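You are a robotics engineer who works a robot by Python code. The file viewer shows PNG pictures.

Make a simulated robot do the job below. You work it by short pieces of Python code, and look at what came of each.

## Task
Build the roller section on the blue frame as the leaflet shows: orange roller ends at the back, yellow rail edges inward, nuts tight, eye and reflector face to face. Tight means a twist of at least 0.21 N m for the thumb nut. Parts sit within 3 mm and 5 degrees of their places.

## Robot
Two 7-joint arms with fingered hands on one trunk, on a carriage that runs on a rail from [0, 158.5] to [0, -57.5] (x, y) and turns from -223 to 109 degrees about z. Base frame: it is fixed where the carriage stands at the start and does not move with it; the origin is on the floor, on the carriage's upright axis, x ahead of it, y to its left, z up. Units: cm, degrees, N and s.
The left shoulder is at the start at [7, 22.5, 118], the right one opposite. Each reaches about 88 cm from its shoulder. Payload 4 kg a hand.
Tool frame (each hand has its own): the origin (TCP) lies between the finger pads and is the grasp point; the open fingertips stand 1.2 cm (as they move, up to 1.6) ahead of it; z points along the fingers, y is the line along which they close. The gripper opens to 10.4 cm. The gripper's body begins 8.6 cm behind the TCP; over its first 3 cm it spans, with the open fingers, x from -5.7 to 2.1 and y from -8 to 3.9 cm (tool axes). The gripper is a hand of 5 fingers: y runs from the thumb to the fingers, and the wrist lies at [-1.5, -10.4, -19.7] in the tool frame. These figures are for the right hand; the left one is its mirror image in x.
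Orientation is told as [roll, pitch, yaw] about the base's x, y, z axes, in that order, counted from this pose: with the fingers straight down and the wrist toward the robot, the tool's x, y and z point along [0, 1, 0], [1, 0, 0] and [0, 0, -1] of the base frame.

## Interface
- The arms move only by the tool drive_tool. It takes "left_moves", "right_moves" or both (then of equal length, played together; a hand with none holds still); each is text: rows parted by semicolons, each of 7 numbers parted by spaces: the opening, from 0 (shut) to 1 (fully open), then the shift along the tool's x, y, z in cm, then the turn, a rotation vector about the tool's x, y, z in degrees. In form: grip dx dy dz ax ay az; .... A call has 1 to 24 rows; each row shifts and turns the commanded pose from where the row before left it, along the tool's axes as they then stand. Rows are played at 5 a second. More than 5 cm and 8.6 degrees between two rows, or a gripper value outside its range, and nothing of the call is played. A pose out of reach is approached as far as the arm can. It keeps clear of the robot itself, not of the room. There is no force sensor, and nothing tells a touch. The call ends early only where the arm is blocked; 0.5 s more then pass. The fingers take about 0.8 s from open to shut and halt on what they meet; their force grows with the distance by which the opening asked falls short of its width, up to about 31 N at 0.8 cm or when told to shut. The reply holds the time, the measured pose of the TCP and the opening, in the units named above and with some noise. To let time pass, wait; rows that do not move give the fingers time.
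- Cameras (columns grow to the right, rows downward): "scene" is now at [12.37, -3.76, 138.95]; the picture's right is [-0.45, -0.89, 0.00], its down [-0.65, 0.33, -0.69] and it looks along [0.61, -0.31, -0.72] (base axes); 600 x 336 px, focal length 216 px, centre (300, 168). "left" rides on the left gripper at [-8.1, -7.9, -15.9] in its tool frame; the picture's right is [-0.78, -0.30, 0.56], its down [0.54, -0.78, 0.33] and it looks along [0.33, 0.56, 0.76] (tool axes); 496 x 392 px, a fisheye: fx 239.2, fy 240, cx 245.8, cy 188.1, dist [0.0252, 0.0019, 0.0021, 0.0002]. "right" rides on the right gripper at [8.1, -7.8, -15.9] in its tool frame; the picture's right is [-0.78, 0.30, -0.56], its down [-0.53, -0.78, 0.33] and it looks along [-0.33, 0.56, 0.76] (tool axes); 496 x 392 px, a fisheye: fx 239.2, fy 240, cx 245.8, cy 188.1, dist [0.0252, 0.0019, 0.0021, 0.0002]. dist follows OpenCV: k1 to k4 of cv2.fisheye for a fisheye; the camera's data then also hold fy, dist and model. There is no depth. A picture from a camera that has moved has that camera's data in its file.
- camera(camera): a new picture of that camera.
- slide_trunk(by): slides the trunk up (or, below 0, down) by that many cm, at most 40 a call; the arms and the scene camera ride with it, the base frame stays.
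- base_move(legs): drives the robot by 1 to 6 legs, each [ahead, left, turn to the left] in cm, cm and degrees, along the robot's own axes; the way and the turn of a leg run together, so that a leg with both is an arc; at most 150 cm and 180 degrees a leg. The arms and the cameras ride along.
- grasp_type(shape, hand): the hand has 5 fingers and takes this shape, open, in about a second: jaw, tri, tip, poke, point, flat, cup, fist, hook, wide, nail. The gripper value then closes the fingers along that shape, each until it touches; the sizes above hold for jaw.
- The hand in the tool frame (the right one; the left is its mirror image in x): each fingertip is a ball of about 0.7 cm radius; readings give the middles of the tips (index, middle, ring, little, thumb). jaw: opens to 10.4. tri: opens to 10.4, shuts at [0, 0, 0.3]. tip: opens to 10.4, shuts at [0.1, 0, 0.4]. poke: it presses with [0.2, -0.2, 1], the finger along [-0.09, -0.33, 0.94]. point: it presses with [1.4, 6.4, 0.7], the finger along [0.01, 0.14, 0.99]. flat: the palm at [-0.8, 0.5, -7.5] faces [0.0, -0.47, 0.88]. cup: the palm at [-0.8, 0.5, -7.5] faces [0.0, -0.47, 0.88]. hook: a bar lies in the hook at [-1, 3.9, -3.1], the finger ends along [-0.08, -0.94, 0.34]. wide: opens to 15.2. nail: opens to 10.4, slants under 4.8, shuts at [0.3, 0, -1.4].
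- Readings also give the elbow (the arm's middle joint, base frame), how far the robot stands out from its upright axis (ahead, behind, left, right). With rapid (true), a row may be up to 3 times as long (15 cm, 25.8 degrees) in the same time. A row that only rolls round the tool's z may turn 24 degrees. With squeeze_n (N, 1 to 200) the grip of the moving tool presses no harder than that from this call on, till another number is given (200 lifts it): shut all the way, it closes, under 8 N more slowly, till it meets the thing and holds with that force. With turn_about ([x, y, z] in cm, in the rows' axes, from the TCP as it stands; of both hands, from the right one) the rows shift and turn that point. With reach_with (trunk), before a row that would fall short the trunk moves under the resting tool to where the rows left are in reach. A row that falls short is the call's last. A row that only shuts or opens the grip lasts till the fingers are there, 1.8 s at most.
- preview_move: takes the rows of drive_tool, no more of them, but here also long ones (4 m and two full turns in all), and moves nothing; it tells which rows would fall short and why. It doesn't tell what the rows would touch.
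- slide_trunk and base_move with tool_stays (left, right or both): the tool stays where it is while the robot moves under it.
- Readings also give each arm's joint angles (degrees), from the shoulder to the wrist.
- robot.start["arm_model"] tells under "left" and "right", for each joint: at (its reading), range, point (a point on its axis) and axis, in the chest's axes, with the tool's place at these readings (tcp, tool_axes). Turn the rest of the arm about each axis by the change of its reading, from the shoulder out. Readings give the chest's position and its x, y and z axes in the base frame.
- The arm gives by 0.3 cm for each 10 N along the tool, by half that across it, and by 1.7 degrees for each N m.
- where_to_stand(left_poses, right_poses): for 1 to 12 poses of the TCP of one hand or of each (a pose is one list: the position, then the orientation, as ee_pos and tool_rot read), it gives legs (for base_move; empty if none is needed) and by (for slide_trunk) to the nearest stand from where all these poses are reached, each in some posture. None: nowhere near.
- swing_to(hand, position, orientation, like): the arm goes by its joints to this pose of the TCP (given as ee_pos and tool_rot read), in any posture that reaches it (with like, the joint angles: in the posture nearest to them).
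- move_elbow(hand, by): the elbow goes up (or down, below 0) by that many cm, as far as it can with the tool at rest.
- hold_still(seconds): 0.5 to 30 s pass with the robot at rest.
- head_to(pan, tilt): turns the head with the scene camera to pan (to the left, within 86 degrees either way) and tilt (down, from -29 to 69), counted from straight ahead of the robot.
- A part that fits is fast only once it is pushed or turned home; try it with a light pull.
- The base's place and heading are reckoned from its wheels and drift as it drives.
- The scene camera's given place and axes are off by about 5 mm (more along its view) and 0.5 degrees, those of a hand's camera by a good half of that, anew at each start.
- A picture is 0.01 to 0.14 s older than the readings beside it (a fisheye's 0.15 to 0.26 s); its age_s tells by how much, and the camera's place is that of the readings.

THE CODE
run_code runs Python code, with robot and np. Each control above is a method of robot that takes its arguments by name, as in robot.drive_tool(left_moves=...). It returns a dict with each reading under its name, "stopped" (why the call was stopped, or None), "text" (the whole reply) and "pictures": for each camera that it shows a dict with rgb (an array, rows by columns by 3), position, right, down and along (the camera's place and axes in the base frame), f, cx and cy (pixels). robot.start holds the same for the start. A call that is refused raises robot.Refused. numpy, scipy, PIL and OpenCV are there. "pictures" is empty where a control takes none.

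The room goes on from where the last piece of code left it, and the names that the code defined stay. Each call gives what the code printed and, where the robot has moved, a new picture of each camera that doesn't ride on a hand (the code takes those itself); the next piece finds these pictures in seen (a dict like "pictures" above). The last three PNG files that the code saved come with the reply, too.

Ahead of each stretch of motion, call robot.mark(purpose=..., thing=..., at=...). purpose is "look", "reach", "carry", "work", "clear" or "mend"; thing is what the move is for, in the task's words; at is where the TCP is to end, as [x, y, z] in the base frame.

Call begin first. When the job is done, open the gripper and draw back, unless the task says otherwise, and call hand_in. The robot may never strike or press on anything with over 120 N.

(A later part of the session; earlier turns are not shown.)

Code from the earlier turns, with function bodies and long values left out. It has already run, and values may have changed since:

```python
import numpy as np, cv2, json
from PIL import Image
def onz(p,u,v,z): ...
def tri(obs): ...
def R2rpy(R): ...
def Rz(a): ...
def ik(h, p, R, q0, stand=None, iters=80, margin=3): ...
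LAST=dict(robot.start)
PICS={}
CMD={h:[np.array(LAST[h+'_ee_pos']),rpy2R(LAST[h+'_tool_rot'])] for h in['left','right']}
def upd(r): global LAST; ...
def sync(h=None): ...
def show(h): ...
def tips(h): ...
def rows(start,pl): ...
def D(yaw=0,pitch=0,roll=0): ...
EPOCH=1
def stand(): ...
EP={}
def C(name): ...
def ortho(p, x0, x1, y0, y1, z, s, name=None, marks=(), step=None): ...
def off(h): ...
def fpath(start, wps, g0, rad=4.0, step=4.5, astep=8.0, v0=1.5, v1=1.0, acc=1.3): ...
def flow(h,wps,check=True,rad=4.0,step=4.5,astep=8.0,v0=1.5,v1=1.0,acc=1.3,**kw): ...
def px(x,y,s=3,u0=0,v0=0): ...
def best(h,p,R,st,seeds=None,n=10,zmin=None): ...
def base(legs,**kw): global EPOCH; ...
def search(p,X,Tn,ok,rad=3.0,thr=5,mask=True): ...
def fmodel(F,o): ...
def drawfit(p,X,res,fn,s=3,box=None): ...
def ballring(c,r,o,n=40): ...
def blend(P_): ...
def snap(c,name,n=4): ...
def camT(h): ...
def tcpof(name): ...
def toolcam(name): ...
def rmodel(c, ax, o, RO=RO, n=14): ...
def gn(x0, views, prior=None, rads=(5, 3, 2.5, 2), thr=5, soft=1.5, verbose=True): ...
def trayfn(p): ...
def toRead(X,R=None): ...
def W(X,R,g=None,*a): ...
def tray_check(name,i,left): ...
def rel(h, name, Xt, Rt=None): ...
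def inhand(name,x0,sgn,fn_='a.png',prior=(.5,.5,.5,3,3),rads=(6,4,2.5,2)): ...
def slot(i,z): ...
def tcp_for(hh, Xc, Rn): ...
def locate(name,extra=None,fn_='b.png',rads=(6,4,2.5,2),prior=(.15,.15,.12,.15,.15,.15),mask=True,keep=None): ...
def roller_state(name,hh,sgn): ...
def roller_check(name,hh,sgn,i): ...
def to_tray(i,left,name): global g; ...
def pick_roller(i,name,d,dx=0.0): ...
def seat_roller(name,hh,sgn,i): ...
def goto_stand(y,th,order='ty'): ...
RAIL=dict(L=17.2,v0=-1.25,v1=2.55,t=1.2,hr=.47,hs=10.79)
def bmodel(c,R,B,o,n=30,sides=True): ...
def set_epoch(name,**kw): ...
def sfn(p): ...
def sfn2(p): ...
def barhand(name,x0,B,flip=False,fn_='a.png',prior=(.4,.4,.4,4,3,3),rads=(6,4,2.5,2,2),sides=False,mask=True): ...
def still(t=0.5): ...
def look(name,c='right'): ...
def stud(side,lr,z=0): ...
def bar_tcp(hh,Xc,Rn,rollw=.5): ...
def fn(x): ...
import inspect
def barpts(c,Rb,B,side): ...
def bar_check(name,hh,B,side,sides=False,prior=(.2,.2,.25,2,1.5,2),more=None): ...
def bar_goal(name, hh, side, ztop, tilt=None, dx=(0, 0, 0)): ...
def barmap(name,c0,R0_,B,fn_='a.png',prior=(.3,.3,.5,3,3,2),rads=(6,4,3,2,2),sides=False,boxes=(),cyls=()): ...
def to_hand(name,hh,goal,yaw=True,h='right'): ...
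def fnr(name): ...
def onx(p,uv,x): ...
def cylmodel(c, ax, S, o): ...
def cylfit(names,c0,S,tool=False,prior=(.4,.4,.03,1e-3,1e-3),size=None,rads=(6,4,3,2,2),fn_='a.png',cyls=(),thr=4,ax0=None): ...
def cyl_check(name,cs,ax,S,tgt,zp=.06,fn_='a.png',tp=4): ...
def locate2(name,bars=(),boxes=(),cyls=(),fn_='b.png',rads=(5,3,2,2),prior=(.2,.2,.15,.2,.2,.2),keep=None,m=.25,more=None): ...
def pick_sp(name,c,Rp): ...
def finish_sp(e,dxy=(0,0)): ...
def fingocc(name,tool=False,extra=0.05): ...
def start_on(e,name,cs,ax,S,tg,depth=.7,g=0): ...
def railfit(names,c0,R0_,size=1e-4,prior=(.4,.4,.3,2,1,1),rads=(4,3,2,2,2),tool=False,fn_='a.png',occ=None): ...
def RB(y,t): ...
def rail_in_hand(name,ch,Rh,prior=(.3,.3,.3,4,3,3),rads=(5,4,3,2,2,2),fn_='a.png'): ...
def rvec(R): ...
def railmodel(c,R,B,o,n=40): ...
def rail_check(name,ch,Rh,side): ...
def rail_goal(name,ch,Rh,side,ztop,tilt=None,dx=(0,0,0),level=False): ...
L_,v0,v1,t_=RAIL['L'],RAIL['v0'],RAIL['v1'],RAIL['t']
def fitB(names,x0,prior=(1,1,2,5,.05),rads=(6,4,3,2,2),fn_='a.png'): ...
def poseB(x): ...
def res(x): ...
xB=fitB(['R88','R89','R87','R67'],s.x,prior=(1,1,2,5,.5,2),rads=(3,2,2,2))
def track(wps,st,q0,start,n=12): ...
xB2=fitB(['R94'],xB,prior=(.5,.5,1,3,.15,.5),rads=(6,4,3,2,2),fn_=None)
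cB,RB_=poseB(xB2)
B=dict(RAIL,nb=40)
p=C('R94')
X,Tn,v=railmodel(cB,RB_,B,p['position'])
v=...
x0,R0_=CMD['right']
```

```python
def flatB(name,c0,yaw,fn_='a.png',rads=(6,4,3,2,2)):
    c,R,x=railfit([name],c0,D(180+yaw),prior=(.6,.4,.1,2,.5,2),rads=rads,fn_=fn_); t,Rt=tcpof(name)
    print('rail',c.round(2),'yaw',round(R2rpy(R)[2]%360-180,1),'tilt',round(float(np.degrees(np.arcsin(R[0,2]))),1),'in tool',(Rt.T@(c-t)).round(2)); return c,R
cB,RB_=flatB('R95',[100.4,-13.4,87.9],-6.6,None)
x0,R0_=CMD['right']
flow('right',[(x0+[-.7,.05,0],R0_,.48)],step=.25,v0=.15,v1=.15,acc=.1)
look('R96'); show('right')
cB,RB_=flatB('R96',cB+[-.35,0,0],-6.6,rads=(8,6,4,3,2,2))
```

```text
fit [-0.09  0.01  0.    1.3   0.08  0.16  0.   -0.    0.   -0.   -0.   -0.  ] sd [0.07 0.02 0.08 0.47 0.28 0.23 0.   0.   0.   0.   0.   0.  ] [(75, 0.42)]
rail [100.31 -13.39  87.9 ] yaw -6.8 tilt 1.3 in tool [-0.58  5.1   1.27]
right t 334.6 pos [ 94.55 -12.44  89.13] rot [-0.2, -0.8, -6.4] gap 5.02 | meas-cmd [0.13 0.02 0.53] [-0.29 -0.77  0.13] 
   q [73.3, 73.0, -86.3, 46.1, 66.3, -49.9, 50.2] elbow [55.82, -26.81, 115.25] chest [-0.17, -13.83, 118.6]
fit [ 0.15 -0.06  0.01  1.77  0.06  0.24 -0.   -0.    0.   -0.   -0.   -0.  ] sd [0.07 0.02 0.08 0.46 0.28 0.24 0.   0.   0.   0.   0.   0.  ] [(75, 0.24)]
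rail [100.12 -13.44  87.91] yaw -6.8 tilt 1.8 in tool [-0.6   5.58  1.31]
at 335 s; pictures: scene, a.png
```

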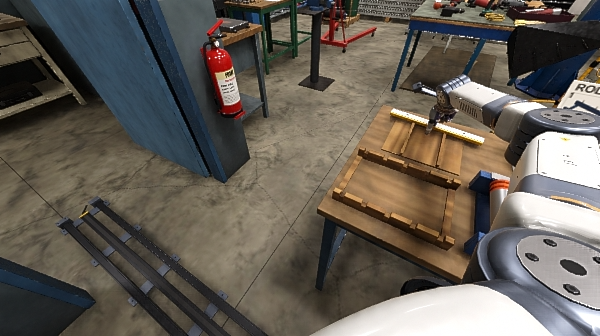

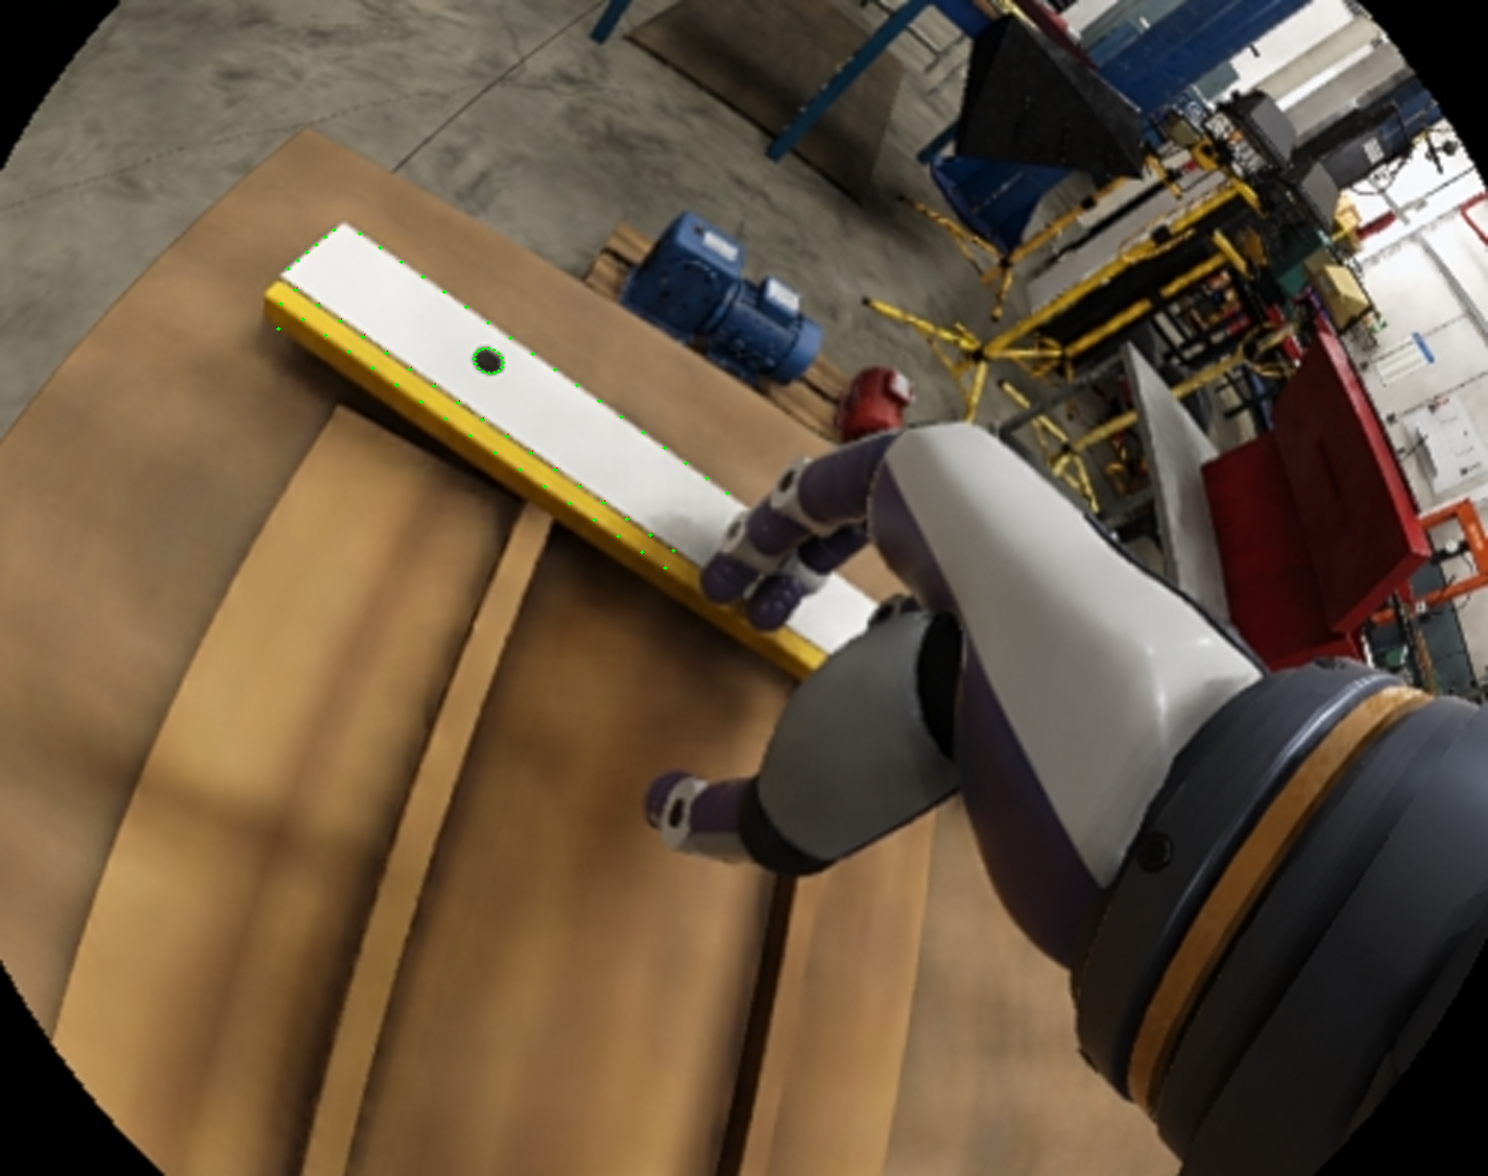

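```python
print(LAST['right_fingertips'])
x0,R0_=CMD['right']
flow('right',[(x0+[0,0,.6],R0_,.48,.1),(x0+[1.6,-.15,.75],R0_,.48,.15),(x0+[1.5,-.15,.35],R0_,.48,.1),(x0+[1.0,-.1,-.15],R0_,.48,.15),(x0+[0,0,-.15],R0_,.48)],step=.4,v0=.15,v1=.15,acc=.1)
look('R97'); show('right'); print(LAST['right_fingertips'])
cB,RB_=flatB('R97',cB+[-.5,0,0],-6.8,rads=(10,8,6,4,3,2,2))
```

```text
[[0.91, 3.22, 0.47], [-0.74, 3.19, 0.46], [-2.49, -0.74, -5.54], [-3.72, -0.81, -6.11], [-0.02, -3.28, 0.26]]
right t 338.3 pos [ 94.56 -12.39  89.12] rot [0.1, -1.0, -6.3] gap 4.96 | meas-cmd [0.14 0.07 0.67] [-0.01 -1.    0.23] 
   q [72.5, 73.2, -85.4, 46.6, 65.8, -49.7, 50.5] elbow [55.86, -27.15, 115.09] chest [-0.39, -13.69, 118.58]
[[0.85, 3.2, 0.37], [-0.88, 3.07, 0.38], [-2.49, -0.74, -5.54], [-3.72, -0.81, -6.11], [-0.02, -3.28, 0.26]]
fit [ 0.47  0.08  0.03  2.8   0.05 -0.1  -0.   -0.    0.   -0.   -0.   -0.  ] sd [0.07 0.02 0.08 0.47 0.28 0.23 0.   0.   0.   0.   0.   0.  ] [(75, 0.25)]
rail [100.09 -13.37  87.94] yaw -6.7 tilt 2.8 in tool [-0.5   5.62  1.25]
at 338 s; pictures: scene, a.png
```

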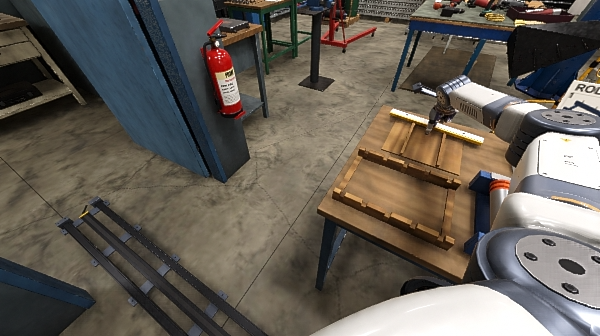

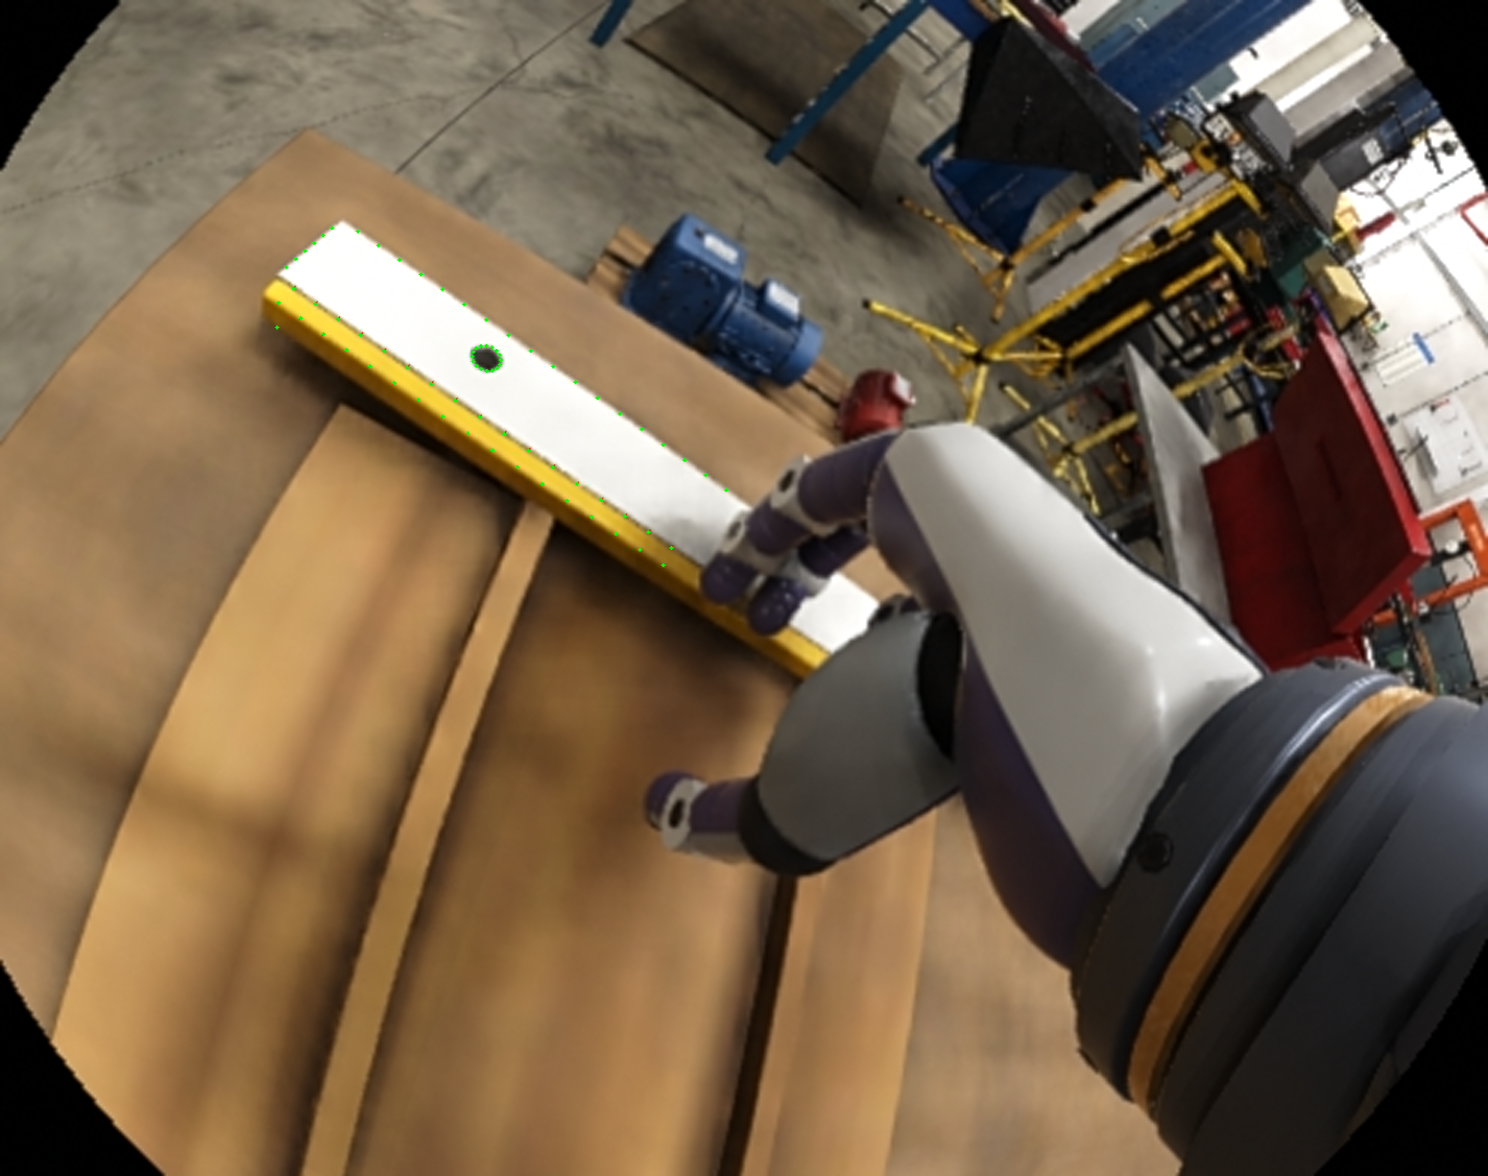

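```python
robot.mark(purpose='mend',thing='guide rail',at=[97.4,-12.9,89.8])
x0,R0_=CMD['right']
flow('right',[(x0+[0,0,1.4],R0_,.48,.3),(x0+[.5,0,1.6],R0_,.5)],step=.3,v0=.15,v1=.3,acc=.05)
flow('right',[W([97.3,-12.9,89.9],D(-6.5),.8)],step=.8,v0=.4,v1=.3,acc=.3)
look('R98'); show('right'); print(LAST['right_fingertips'],tips('right')[[0,1,4]].round(2))
Image.fromarray(cv2.resize(PICS['R98']['rgb'],None,fx=3,fy=3,interpolation=cv2.INTER_CUBIC)).save('a.png')
ortho(C('R98'),90,106,-16,6,87.9,50,'b.png');
```

```text
right t 342.9 pos [ 97.29 -13.11  89.89] rot [-0.1, 0.0, -6.3] gap 8.24 | meas-cmd [ 0.02 -0.   -0.01] [-0.1   0.01  0.23] 
   q [73.8, 65.9, -81.9, 29.1, 71.5, -49.3, 36.3] elbow [56.39, -22.85, 114.49] chest [0.04, -13.79, 118.45]
[[0.89, 4.91, 0.4], [-0.83, 4.89, 0.39], [-2.49, -0.74, -5.54], [-3.72, -0.81, -6.11], [-0.03, -4.88, 0.3]] [[102.27 -12.76  89.49]
 [102.06 -14.47  89.5 ]
 [ 92.44 -12.6   89.59]]
at 343 s; pictures: scene, a.png, b.png
```

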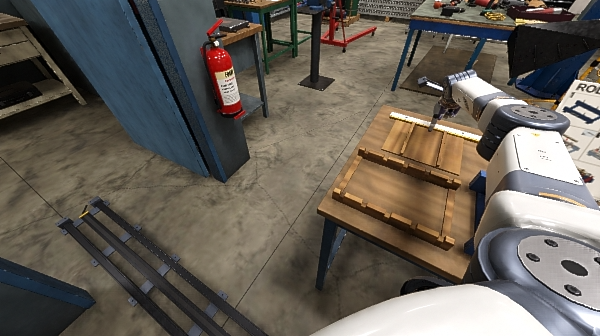

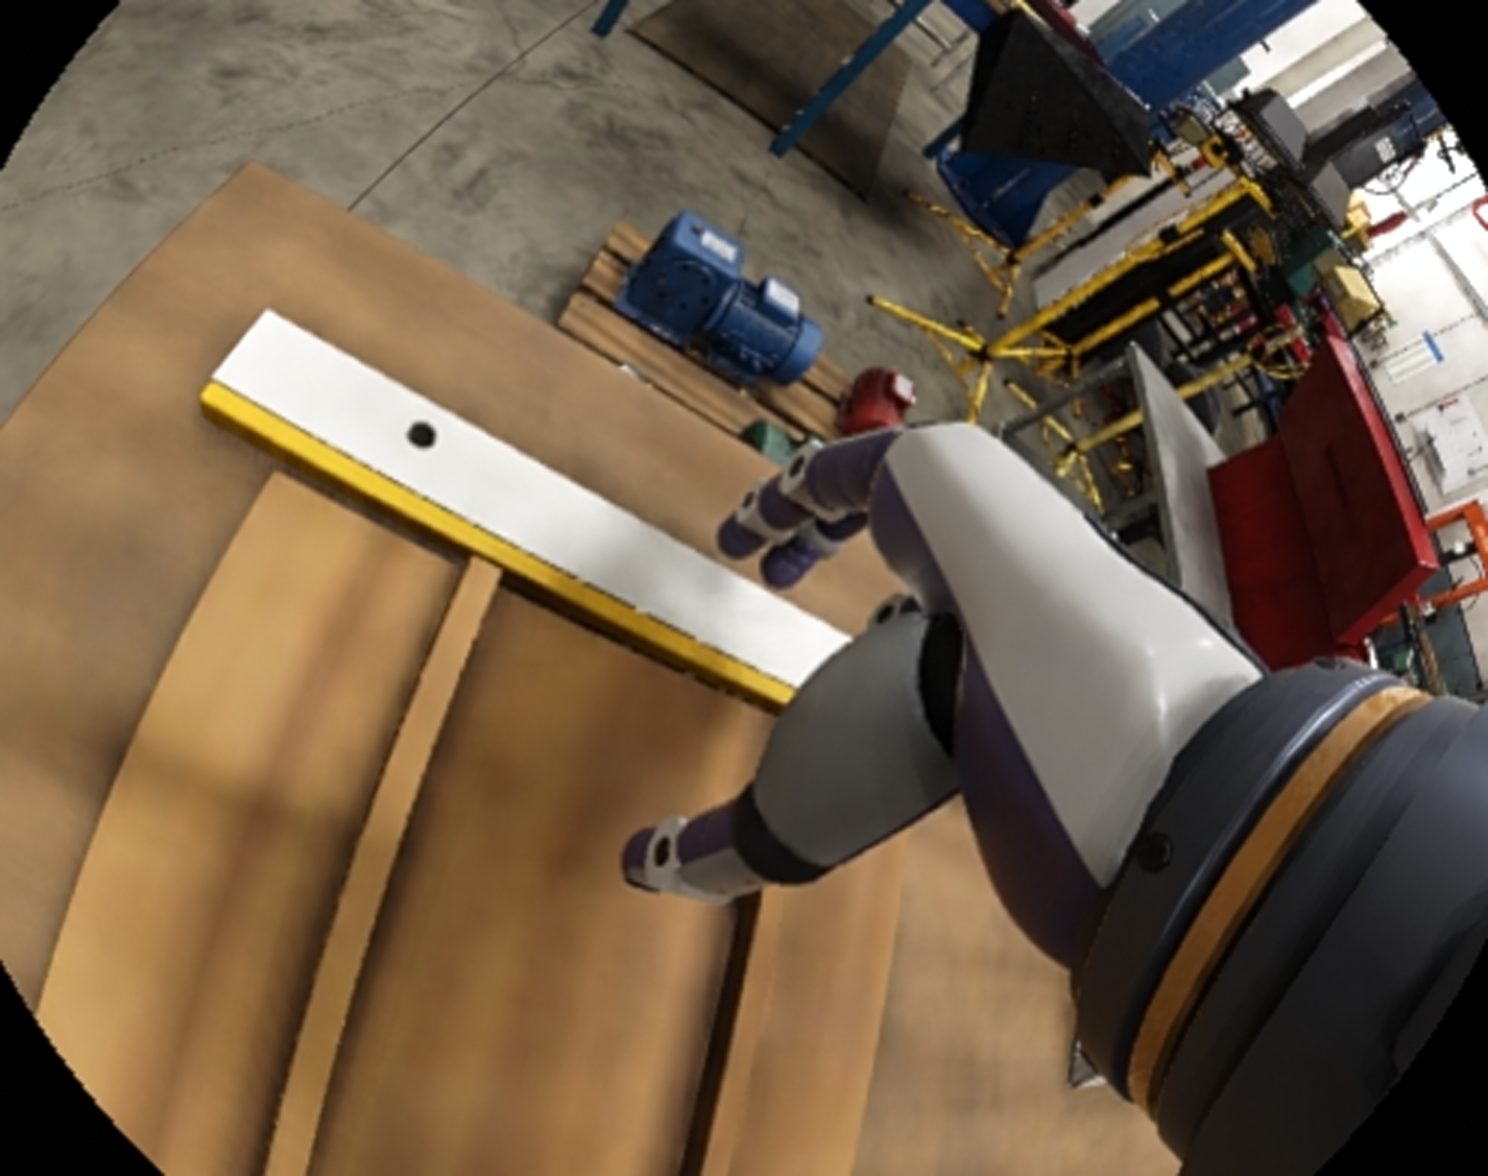

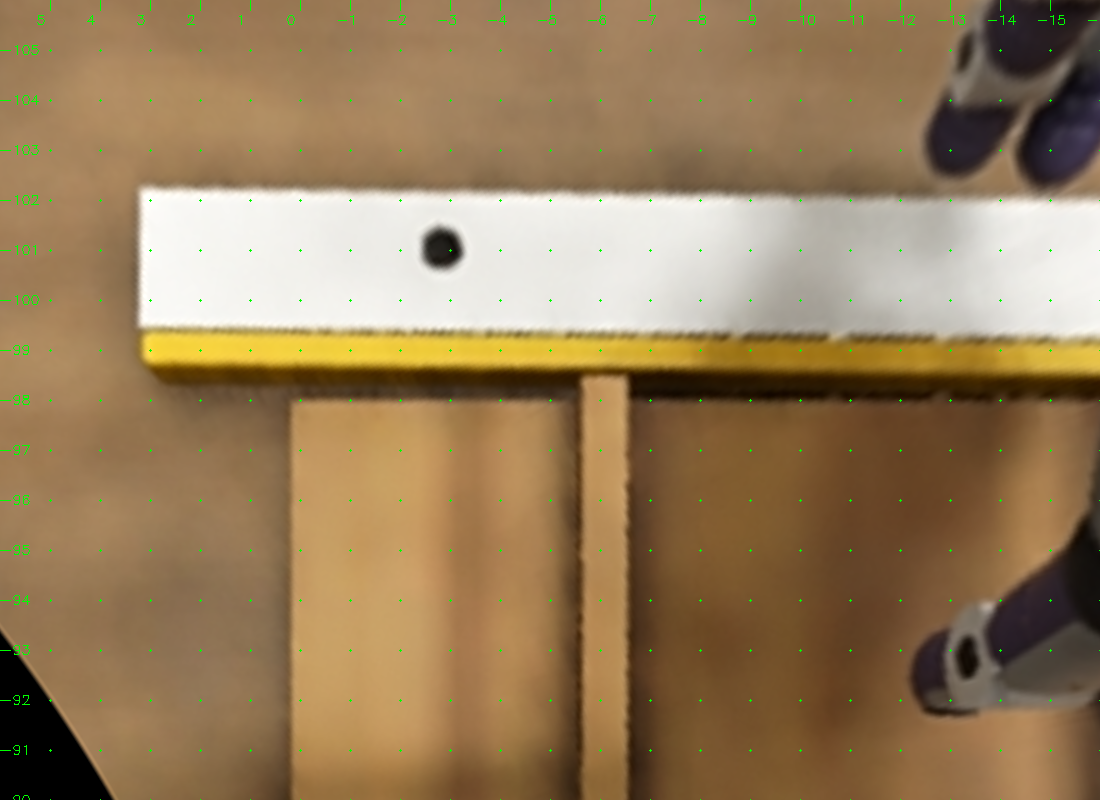

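```python
B=dict(RAIL,nb=2)
cB,RB_,x=railfit(['R98'],[102.05,-13.6,85.95],D(180-.7),prior=(.5,.4,.4,2,.3,1.5),rads=(6,4,3,2,2),fn_='a.png'); print(cB.round(2),R2rpy(RB_).round(1))
print('board corner',onz(C('R98'),*px(276,472),85.0),'rib end',onz(C('R98'),*px(472,556),86.7),onz(C('R98'),*px(501,571),86.7))
for st in[(-10,65,110),(-10,70,108),(-6,70,108),(-6,72,106),(-8,72,106),(-4,68,106),(0,70,106)]:
    o=[]
    for xx in(99.0,99.5,100,100.3,100.6,101):
        q,e=ik('right',np.array([xx,-13.6,86.05]),D(0),np.array([80,75,-85,30,75,-55,30.]),st,200,margin=0.5); o.append('%.1f:%s'%(xx,'--%.2f'%e if e>.03 else '(q2 %d,q4 %d)'%(q[1],q[3])))
    print(st,o)
for ph in(0,-2,-4):
    for xx in(99.5,100,100.5,101,101.4):
        print(ph,xx,robot.where_to_stand(right_poses=[[xx,-13.6,86.05,0,ph,0]])['text'].replace('\n',' | '))
```

```text
fit [-0.1   0.1   0.26  1.59  0.02 -0.03 -0.   -0.    0.   -0.    0.   -0.  ] sd [0.06 0.02 0.11 0.62 0.27 0.18 0.   0.   0.   0.   0.   0.  ] [(80, 0.33)]
[101.95 -13.5   86.21] [  0.    1.6 179.3]
board corner [99.22600078  0.82427446 85.        ] rib end [99.00448627 -5.70837853 86.7       ] [98.99565294 -6.66322386 86.7       ]
(-10, 65, 110) ['99.0:(q2 78,q4 24)', '99.5:(q2 74,q4 17)', '100.0:--0.17', '100.3:--0.46', '100.6:--0.77', '101.0:--1.09']
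(-10, 70, 108) ['99.0:(q2 86,q4 26)', '99.5:(q2 83,q4 20)', '100.0:--0.03', '100.3:--0.25', '100.6:--0.46', '101.0:--0.75']
(-6, 70, 108) ['99.0:(q2 87,q4 22)', '99.5:(q2 83,q4 13)', '100.0:--0.29', '100.3:--0.50', '100.6:--0.72', '101.0:--1.01']
(-6, 72, 106) ['99.0:(q2 90,q4 21)', '99.5:(q2 85,q4 11)', '100.0:--0.32', '100.3:--0.53', '100.6:--0.74', '101.0:--1.03']
(-8, 72, 106) ['99.0:(q2 89,q4 24)', '99.5:(q2 86,q4 17)', '100.0:--0.15', '100.3:--0.36', '100.6:--0.58', '101.0:--0.86']
(-4, 68, 106) ['99.0:(q2 85,q4 19)', '99.5:--0.06', '100.0:--0.41', '100.3:--0.62', '100.6:--0.83', '101.0:--1.12']
(0, 70, 106) ['99.0:--0.26', '99.5:--0.61', '100.0:--0.96', '100.3:--1.17', '100.6:--1.38', '101.0:--1.66']
0 99.5 legs: None | by: None
0 100 legs: None | by: None
0 100.5 legs: None | by: None
0 101 legs: None | by: None
0 101.4 legs: None | by: None
-2 99.5 legs: None | by: None
-2 100 legs: None | by: None
-2 100.5 legs: None | by: None
-2 101 legs: None | by: None
-2 101.4 legs: None | by: None
-4 99.5 legs: None | by: None
-4 100 legs: None | by: None
-4 100.5 legs: None | by: None
-4 101 legs: None | by: None
-4 101.4 legs: None | by: None
at 343 s; pictures: scene, a.png
```

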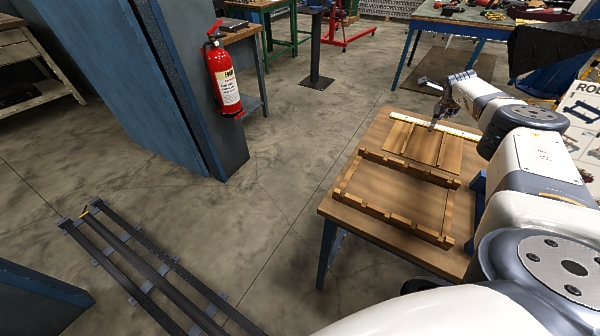

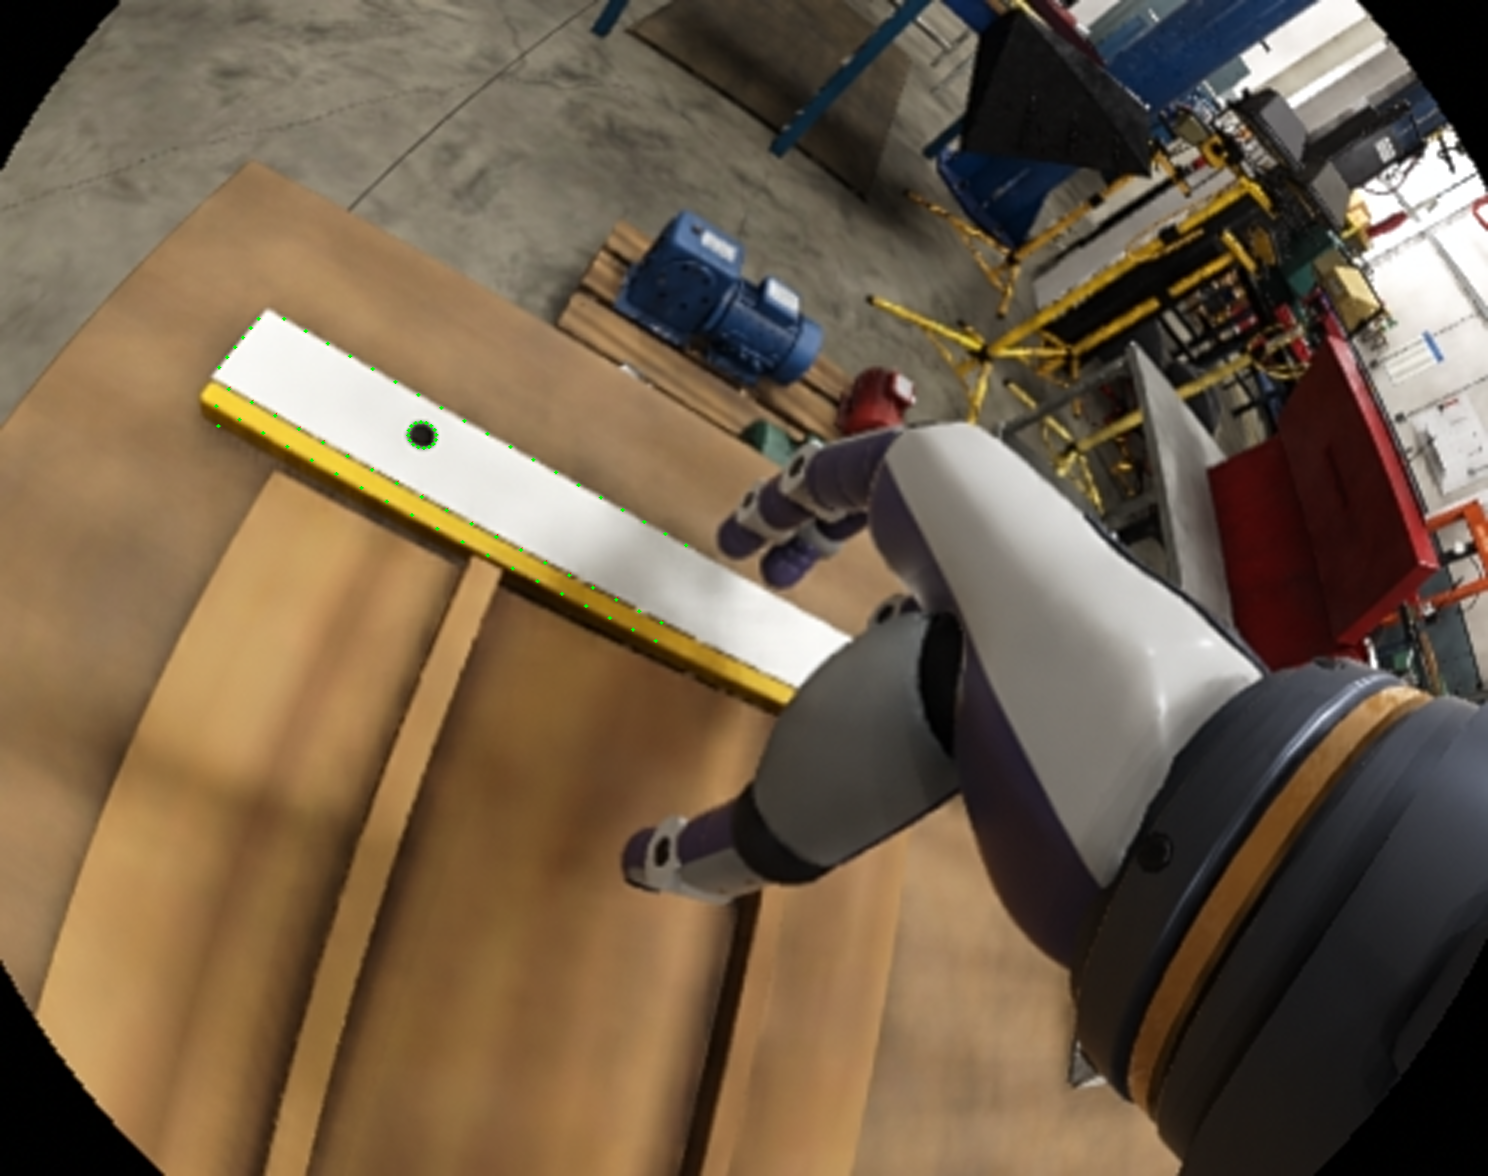

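```python
x0,R0_=CMD['right']; q=np.array(LAST['right_joint angles'],float); st=stand()
pl=[(x0+[.1*i,0,0],R0_,.8) for i in range(1,24)]
t=robot.preview_move(right_moves='; '.join(rows(CMD['right'],pl)))['text']; print(t)
for i in range(2,24,2):
    q,e=ik('right',x0+[.1*i,0,0],R0_,q,st,200,margin=.5); print(i,round(float(e),2),q.round(0))
def maxx(st,ph,q4min,z=86.05):
    q=np.array([80,75,-85,30,75,-55,30.]); b=None
    for xx in np.arange(98,104,.05):
        q,e=ik('right',np.array([xx,-13.5,z]),D(0,ph),q,st,60,margin=.5)
        if e>.02 or q[3]<q4min: break
        b=(round(xx,2),int(q[1]),int(q[3]))
    return b
for st in[(-13.8,58.1,118.4),(-13.8,58.1,107),(-13.8,65,110),(-13.8,68,108),(-13.8,72,106)]:
    print(st,[maxx(st,ph,15) for ph in(0,-3,-5)])
for n,a,b in(('far-left',[('R88',447,319),('R98',276,472),('R67',539,206),('R94',291,440),('R63',531,222)],0),('near-left',[('R88',25,912),('R67',133,683),('R63',134,718),('R82',156,175)],0)):
    print(n,tri([(C(k),*px(u,v)) for k,u,v in a]))
print('rib',tri([(C(k),*px(u,v)) for k,u,v in[('R88',285,1078),('R63',393,874),('R67',388,841)]]))
```

```text
right hand would fall short: row 16, 19 (row 16: joint 4 at its end (1 is at the shoulder); short by 0.4 cm and 0.0 degrees; no clear posture reaches the last pose from here; it does with the tool turned by [19.0, -23.0, 0.0] degrees about the base axes; with reach_with the robot looks for a place from which the rows are in reach)
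right fingertips at the last pose, as now bent (base frame): [[104.6, -12.8, 89.4], [104.4, -14.6, 89.4], [98.6, -15.5, 95.3], [98.4, -16.7, 95.9], [94.7, -12.6, 89.5]]
2 0.0 [ 74.  65. -82.  28.  72. -49.  36.]
4 0.0 [ 74.  64. -82.  26.  72. -49.  34.]
6 0.0 [ 75.  63. -81.  24.  73. -49.  33.]
8 0.0 [ 75.  62. -81.  21.  73. -49.  31.]
10 0.01 [ 75.  61. -80.  18.  74. -48.  29.]
12 0.01 [ 76.  59. -80.  14.  75. -48.  26.]
14 0.06 [ 76.  55. -79.   7.  76. -47.  21.]
16 0.21 [ 76.  55. -79.   7.  76. -47.  22.]
18 0.4 [ 77.  57. -85.  10.  81. -46.  24.]
20 1.04 [  81.   57. -115.   12.  107.  -43.   25.]
22 2.83 [  85.   56. -142.   13.  132.  -40.   23.]
(-13.8, 58.1, 118.4) [None, (np.float64(98.7), 59, 15), (np.float64(99.3), 59, 15)]
(-13.8, 58.1, 107) [(np.float64(99.0), 61, 15), (np.float64(100.0), 61, 15), (np.float64(100.65), 61, 15)]
(-13.8, 65, 110) [(np.float64(99.6), 70, 15), (np.float64(100.55), 70, 15), (np.float64(101.2), 70, 15)]
(-13.8, 68, 108) [(np.float64(99.85), 74, 15), (np.float64(100.85), 74, 15), (np.float64(101.45), 74, 16)]
(-13.8, 72, 106) [(np.float64(99.95), 80, 15), (np.float64(100.95), 80, 15), (np.float64(101.6), 80, 15)]
far-left (array([98.9071043 ,  0.54752552, 85.68638975]), [[-0.6, -0.6], [1.0, 0.8], [-0.8, -0.8], [1.2, 0.6], [-0.1, 0.0]])
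near-left (array([77.16999618,  0.57155651, 84.97641422]), [[1.9, -2.0], [0.1, 0.7], [0.8, 1.1], [-1.1, -0.7]])
rib (array([77.15939974, -6.8574639 , 86.813821  ]), [[-0.9, -0.5], [0.8, 0.3], [0.1, 0.2]])
at 343 s; pictures: scene
```

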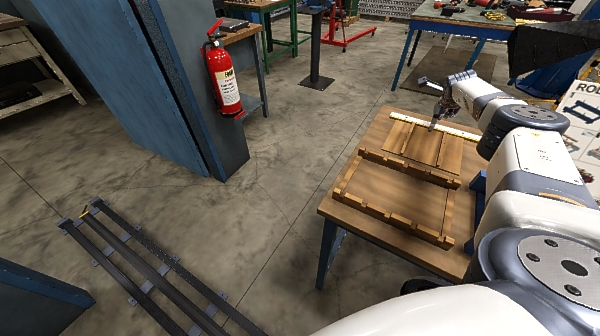

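```python
robot.mark(purpose='mend',thing='guide rail',at=[100.6,-13.5,86.1])
e_=EP[EPOCH].copy()
base([[0,0,12.0]],tool_stays='right'); EP[EPOCH]=e_; show('right')
r=upd(robot.slide_trunk(by=-11,tool_stays='right')); sync(); print(r['stopped']); show('right'); print(stand(),LAST['stands out'])
x0,R0_=CMD['right']
Rp=D(-.7,-2.5)
pl=fpath(CMD['right'],[([100.5,-13.7,88.2],Rp,.56,.5),([100.55,-13.7,86.05],Rp,.56)],.8,step=1)
print(robot.preview_move(right_moves='; '.join(rows(CMD['right'],pl)))['text'])
```

```text
base [0.33, -13.91, 69.7] [0.03, -13.79, 118.45] 69.98
right t 345.1 pos [ 97.23 -13.49  89.85] rot [0.0, -0.1, -6.8] gap 8.24 | meas-cmd [0. 0. 0.] [0. 0. 0.] 
   q [59.5, 85.5, -79.1, 37.4, 81.7, -44.8, 38.3] elbow [56.64, -22.62, 116.5] chest [0.03, -13.79, 118.45]
None
right t 347.5 pos [ 97.23 -13.45  89.86] rot [0.0, 0.0, -6.7] gap 8.24 | meas-cmd [0. 0. 0.] [0. 0. 0.] 
   q [75.9, 88.7, -69.3, 41.1, 65.6, -62.0, 33.1] elbow [56.4, -24.16, 107.39] chest [0.09, -13.74, 107.49]
(-13.74, np.float64(69.97038916045747), 107.49) [186.8, 66.1, 78.4, 98.9]
every row is in reach
right fingertips at the last pose, as now bent (base frame): [[105.5, -12.9, 85.8], [105.5, -14.7, 85.8], [99.6, -16.2, 91.4], [99.4, -17.4, 92.0], [95.7, -13.6, 85.4]]
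at 347 s; pictures: scene
```

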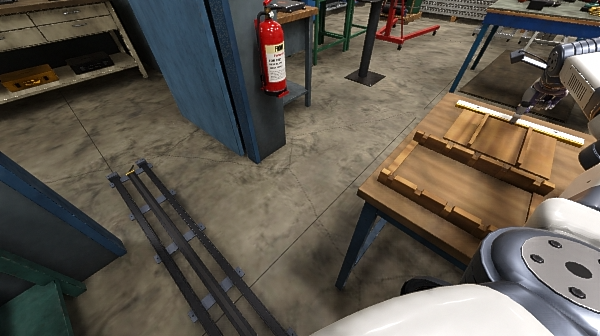

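```python
flow('right',[([100.5,-13.7,88.0],Rp,.56)],step=1,v0=.5,v1=.3,acc=.3)
look('R99'); show('right'); print(LAST['right_fingertips'],tips('right')[[0,1,4]].round(2))
t,R=tcpof('R99')
ch,Rh=rail_in_hand('R99',R.T@(cB-t),R.T@RB_,prior=(.5,.5,.5,2,2,2),rads=(8,6,4,3,2,2,2)); print(ch.round(2),(t+R@ch).round(2),R2rpy(R@Rh).round(1))
ortho(C('R99'),94,106,-16,6,86.0,50,'b.png');
```

```text
right t 349.6 pos [100.58 -13.73  87.93] rot [0.0, -2.6, -0.9] gap 5.79 | meas-cmd [ 0.08 -0.03 -0.07] [-0.  -0.1 -0.2] 
   q [78.1, 79.2, -66.7, 19.6, 69.9, -53.1, 13.4] elbow [57.33, -18.64, 106.45] chest [0.09, -13.76, 107.5]
[[0.89, 3.6, 0.4], [-0.9, 3.59, 0.43], [-2.54, -0.69, -5.64], [-3.55, -0.85, -6.17], [0.0, -3.72, 0.2]] [[104.21 -12.9   87.69]
 [104.17 -14.69  87.66]
 [ 96.87 -13.67  87.56]]
fit [-0.06  0.   -0.15  0.5   0.48  0.14 -0.   -0.    0.   -0.    0.   -0.  ] sd [0.02 0.02 0.04 0.5  0.19 0.09 0.   0.   0.   0.   0.   0.  ] [(91, 0.24)]
[-0.04  1.22  1.6 ] [101.95 -13.56  86.36] [  0.5   2.1 179.2]
at 350 s; pictures: scene, a.png, b.png
```

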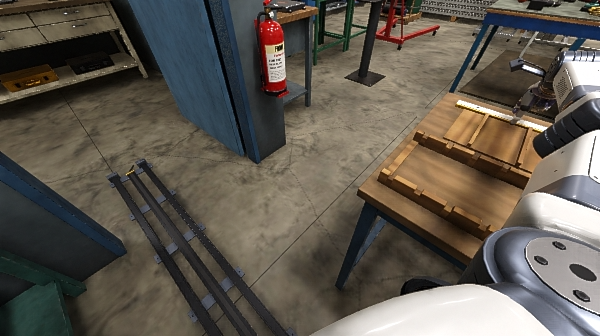

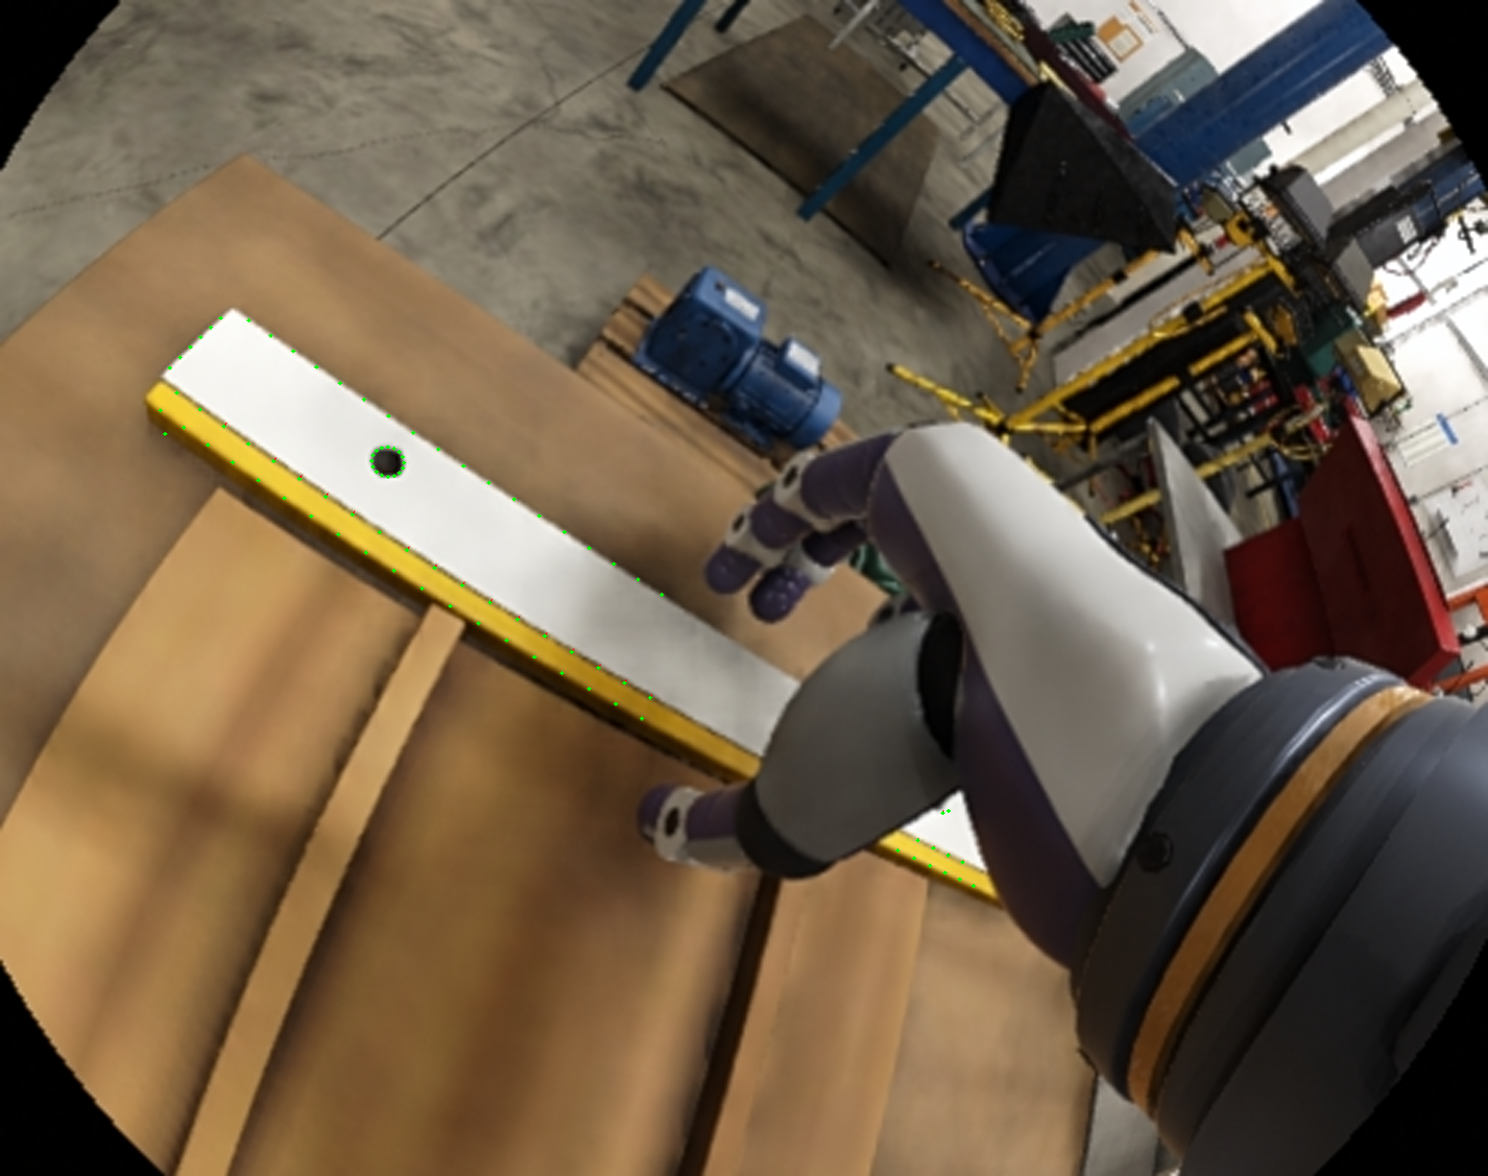

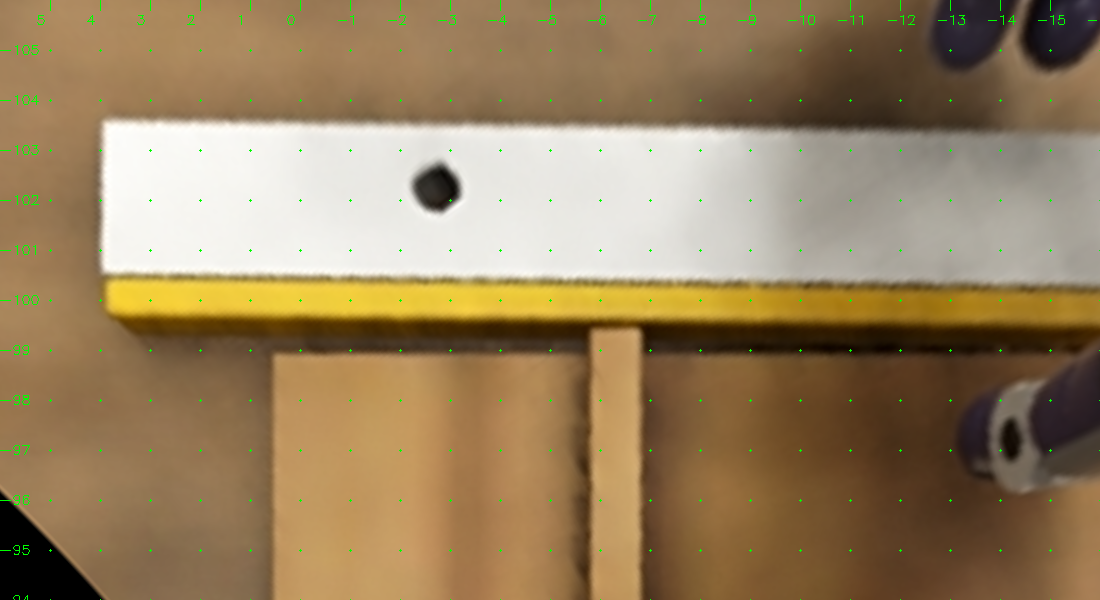

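```python
x0,R0_=CMD['right']; o0=off('right')
flow('right',[(x0+[0,-.08,-1.85],R0_,.55)],step=.6,v0=.3,v1=.12,acc=.15)
look('R100'); show('right'); print(LAST['right_fingertips'],tips('right')[[0,1,4]].round(2))
ch,Rh=rail_in_hand('R100',ch-[0,0,1.7],Rh,prior=(.3,.3,.3,2,2,2),rads=(6,4,3,2,2,2)); t,R=tcpof('R100'); print(ch.round(2),(t+R@ch).round(2),R2rpy(R@Rh).round(1))
Image.fromarray(cv2.resize(PICS['R100']['rgb'][160:310,170:350],None,fx=7,fy=7,interpolation=cv2.INTER_CUBIC)).save('b.png')
```

```text
right t 352.0 pos [100.19 -13.7   86.89] rot [0.5, -2.1, -1.0] gap 5.62 | meas-cmd [-0.31  0.08  0.74] [ 0.51  0.39 -0.28] 
   q [75.6, 78.6, -65.9, 18.2, 72.3, -52.2, 12.6] elbow [57.31, -18.3, 106.08] chest [-0.25, -13.76, 107.49]
[[0.89, 3.6, 0.4], [-0.9, 3.59, 0.43], [-2.54, -0.71, -5.49], [-3.55, -0.85, -6.17], [0.03, -3.41, 0.35]] [[103.82 -12.87  86.63]
 [103.78 -14.66  86.58]
 [ 96.8  -13.61  86.42]]
fit [ 0.04  0.24  0.43 -1.06  1.26  0.43 -0.    0.    0.   -0.   -0.   -0.  ] sd [0.02 0.08 0.16 0.67 0.46 0.24 0.   0.   0.   0.   0.   0.  ] [(83, 0.26)]
[-0.01  1.45  0.33] [101.68 -13.57  86.58] [  1.2   0.5 178.6]
at 352 s; pictures: scene, a.png, b.png
```

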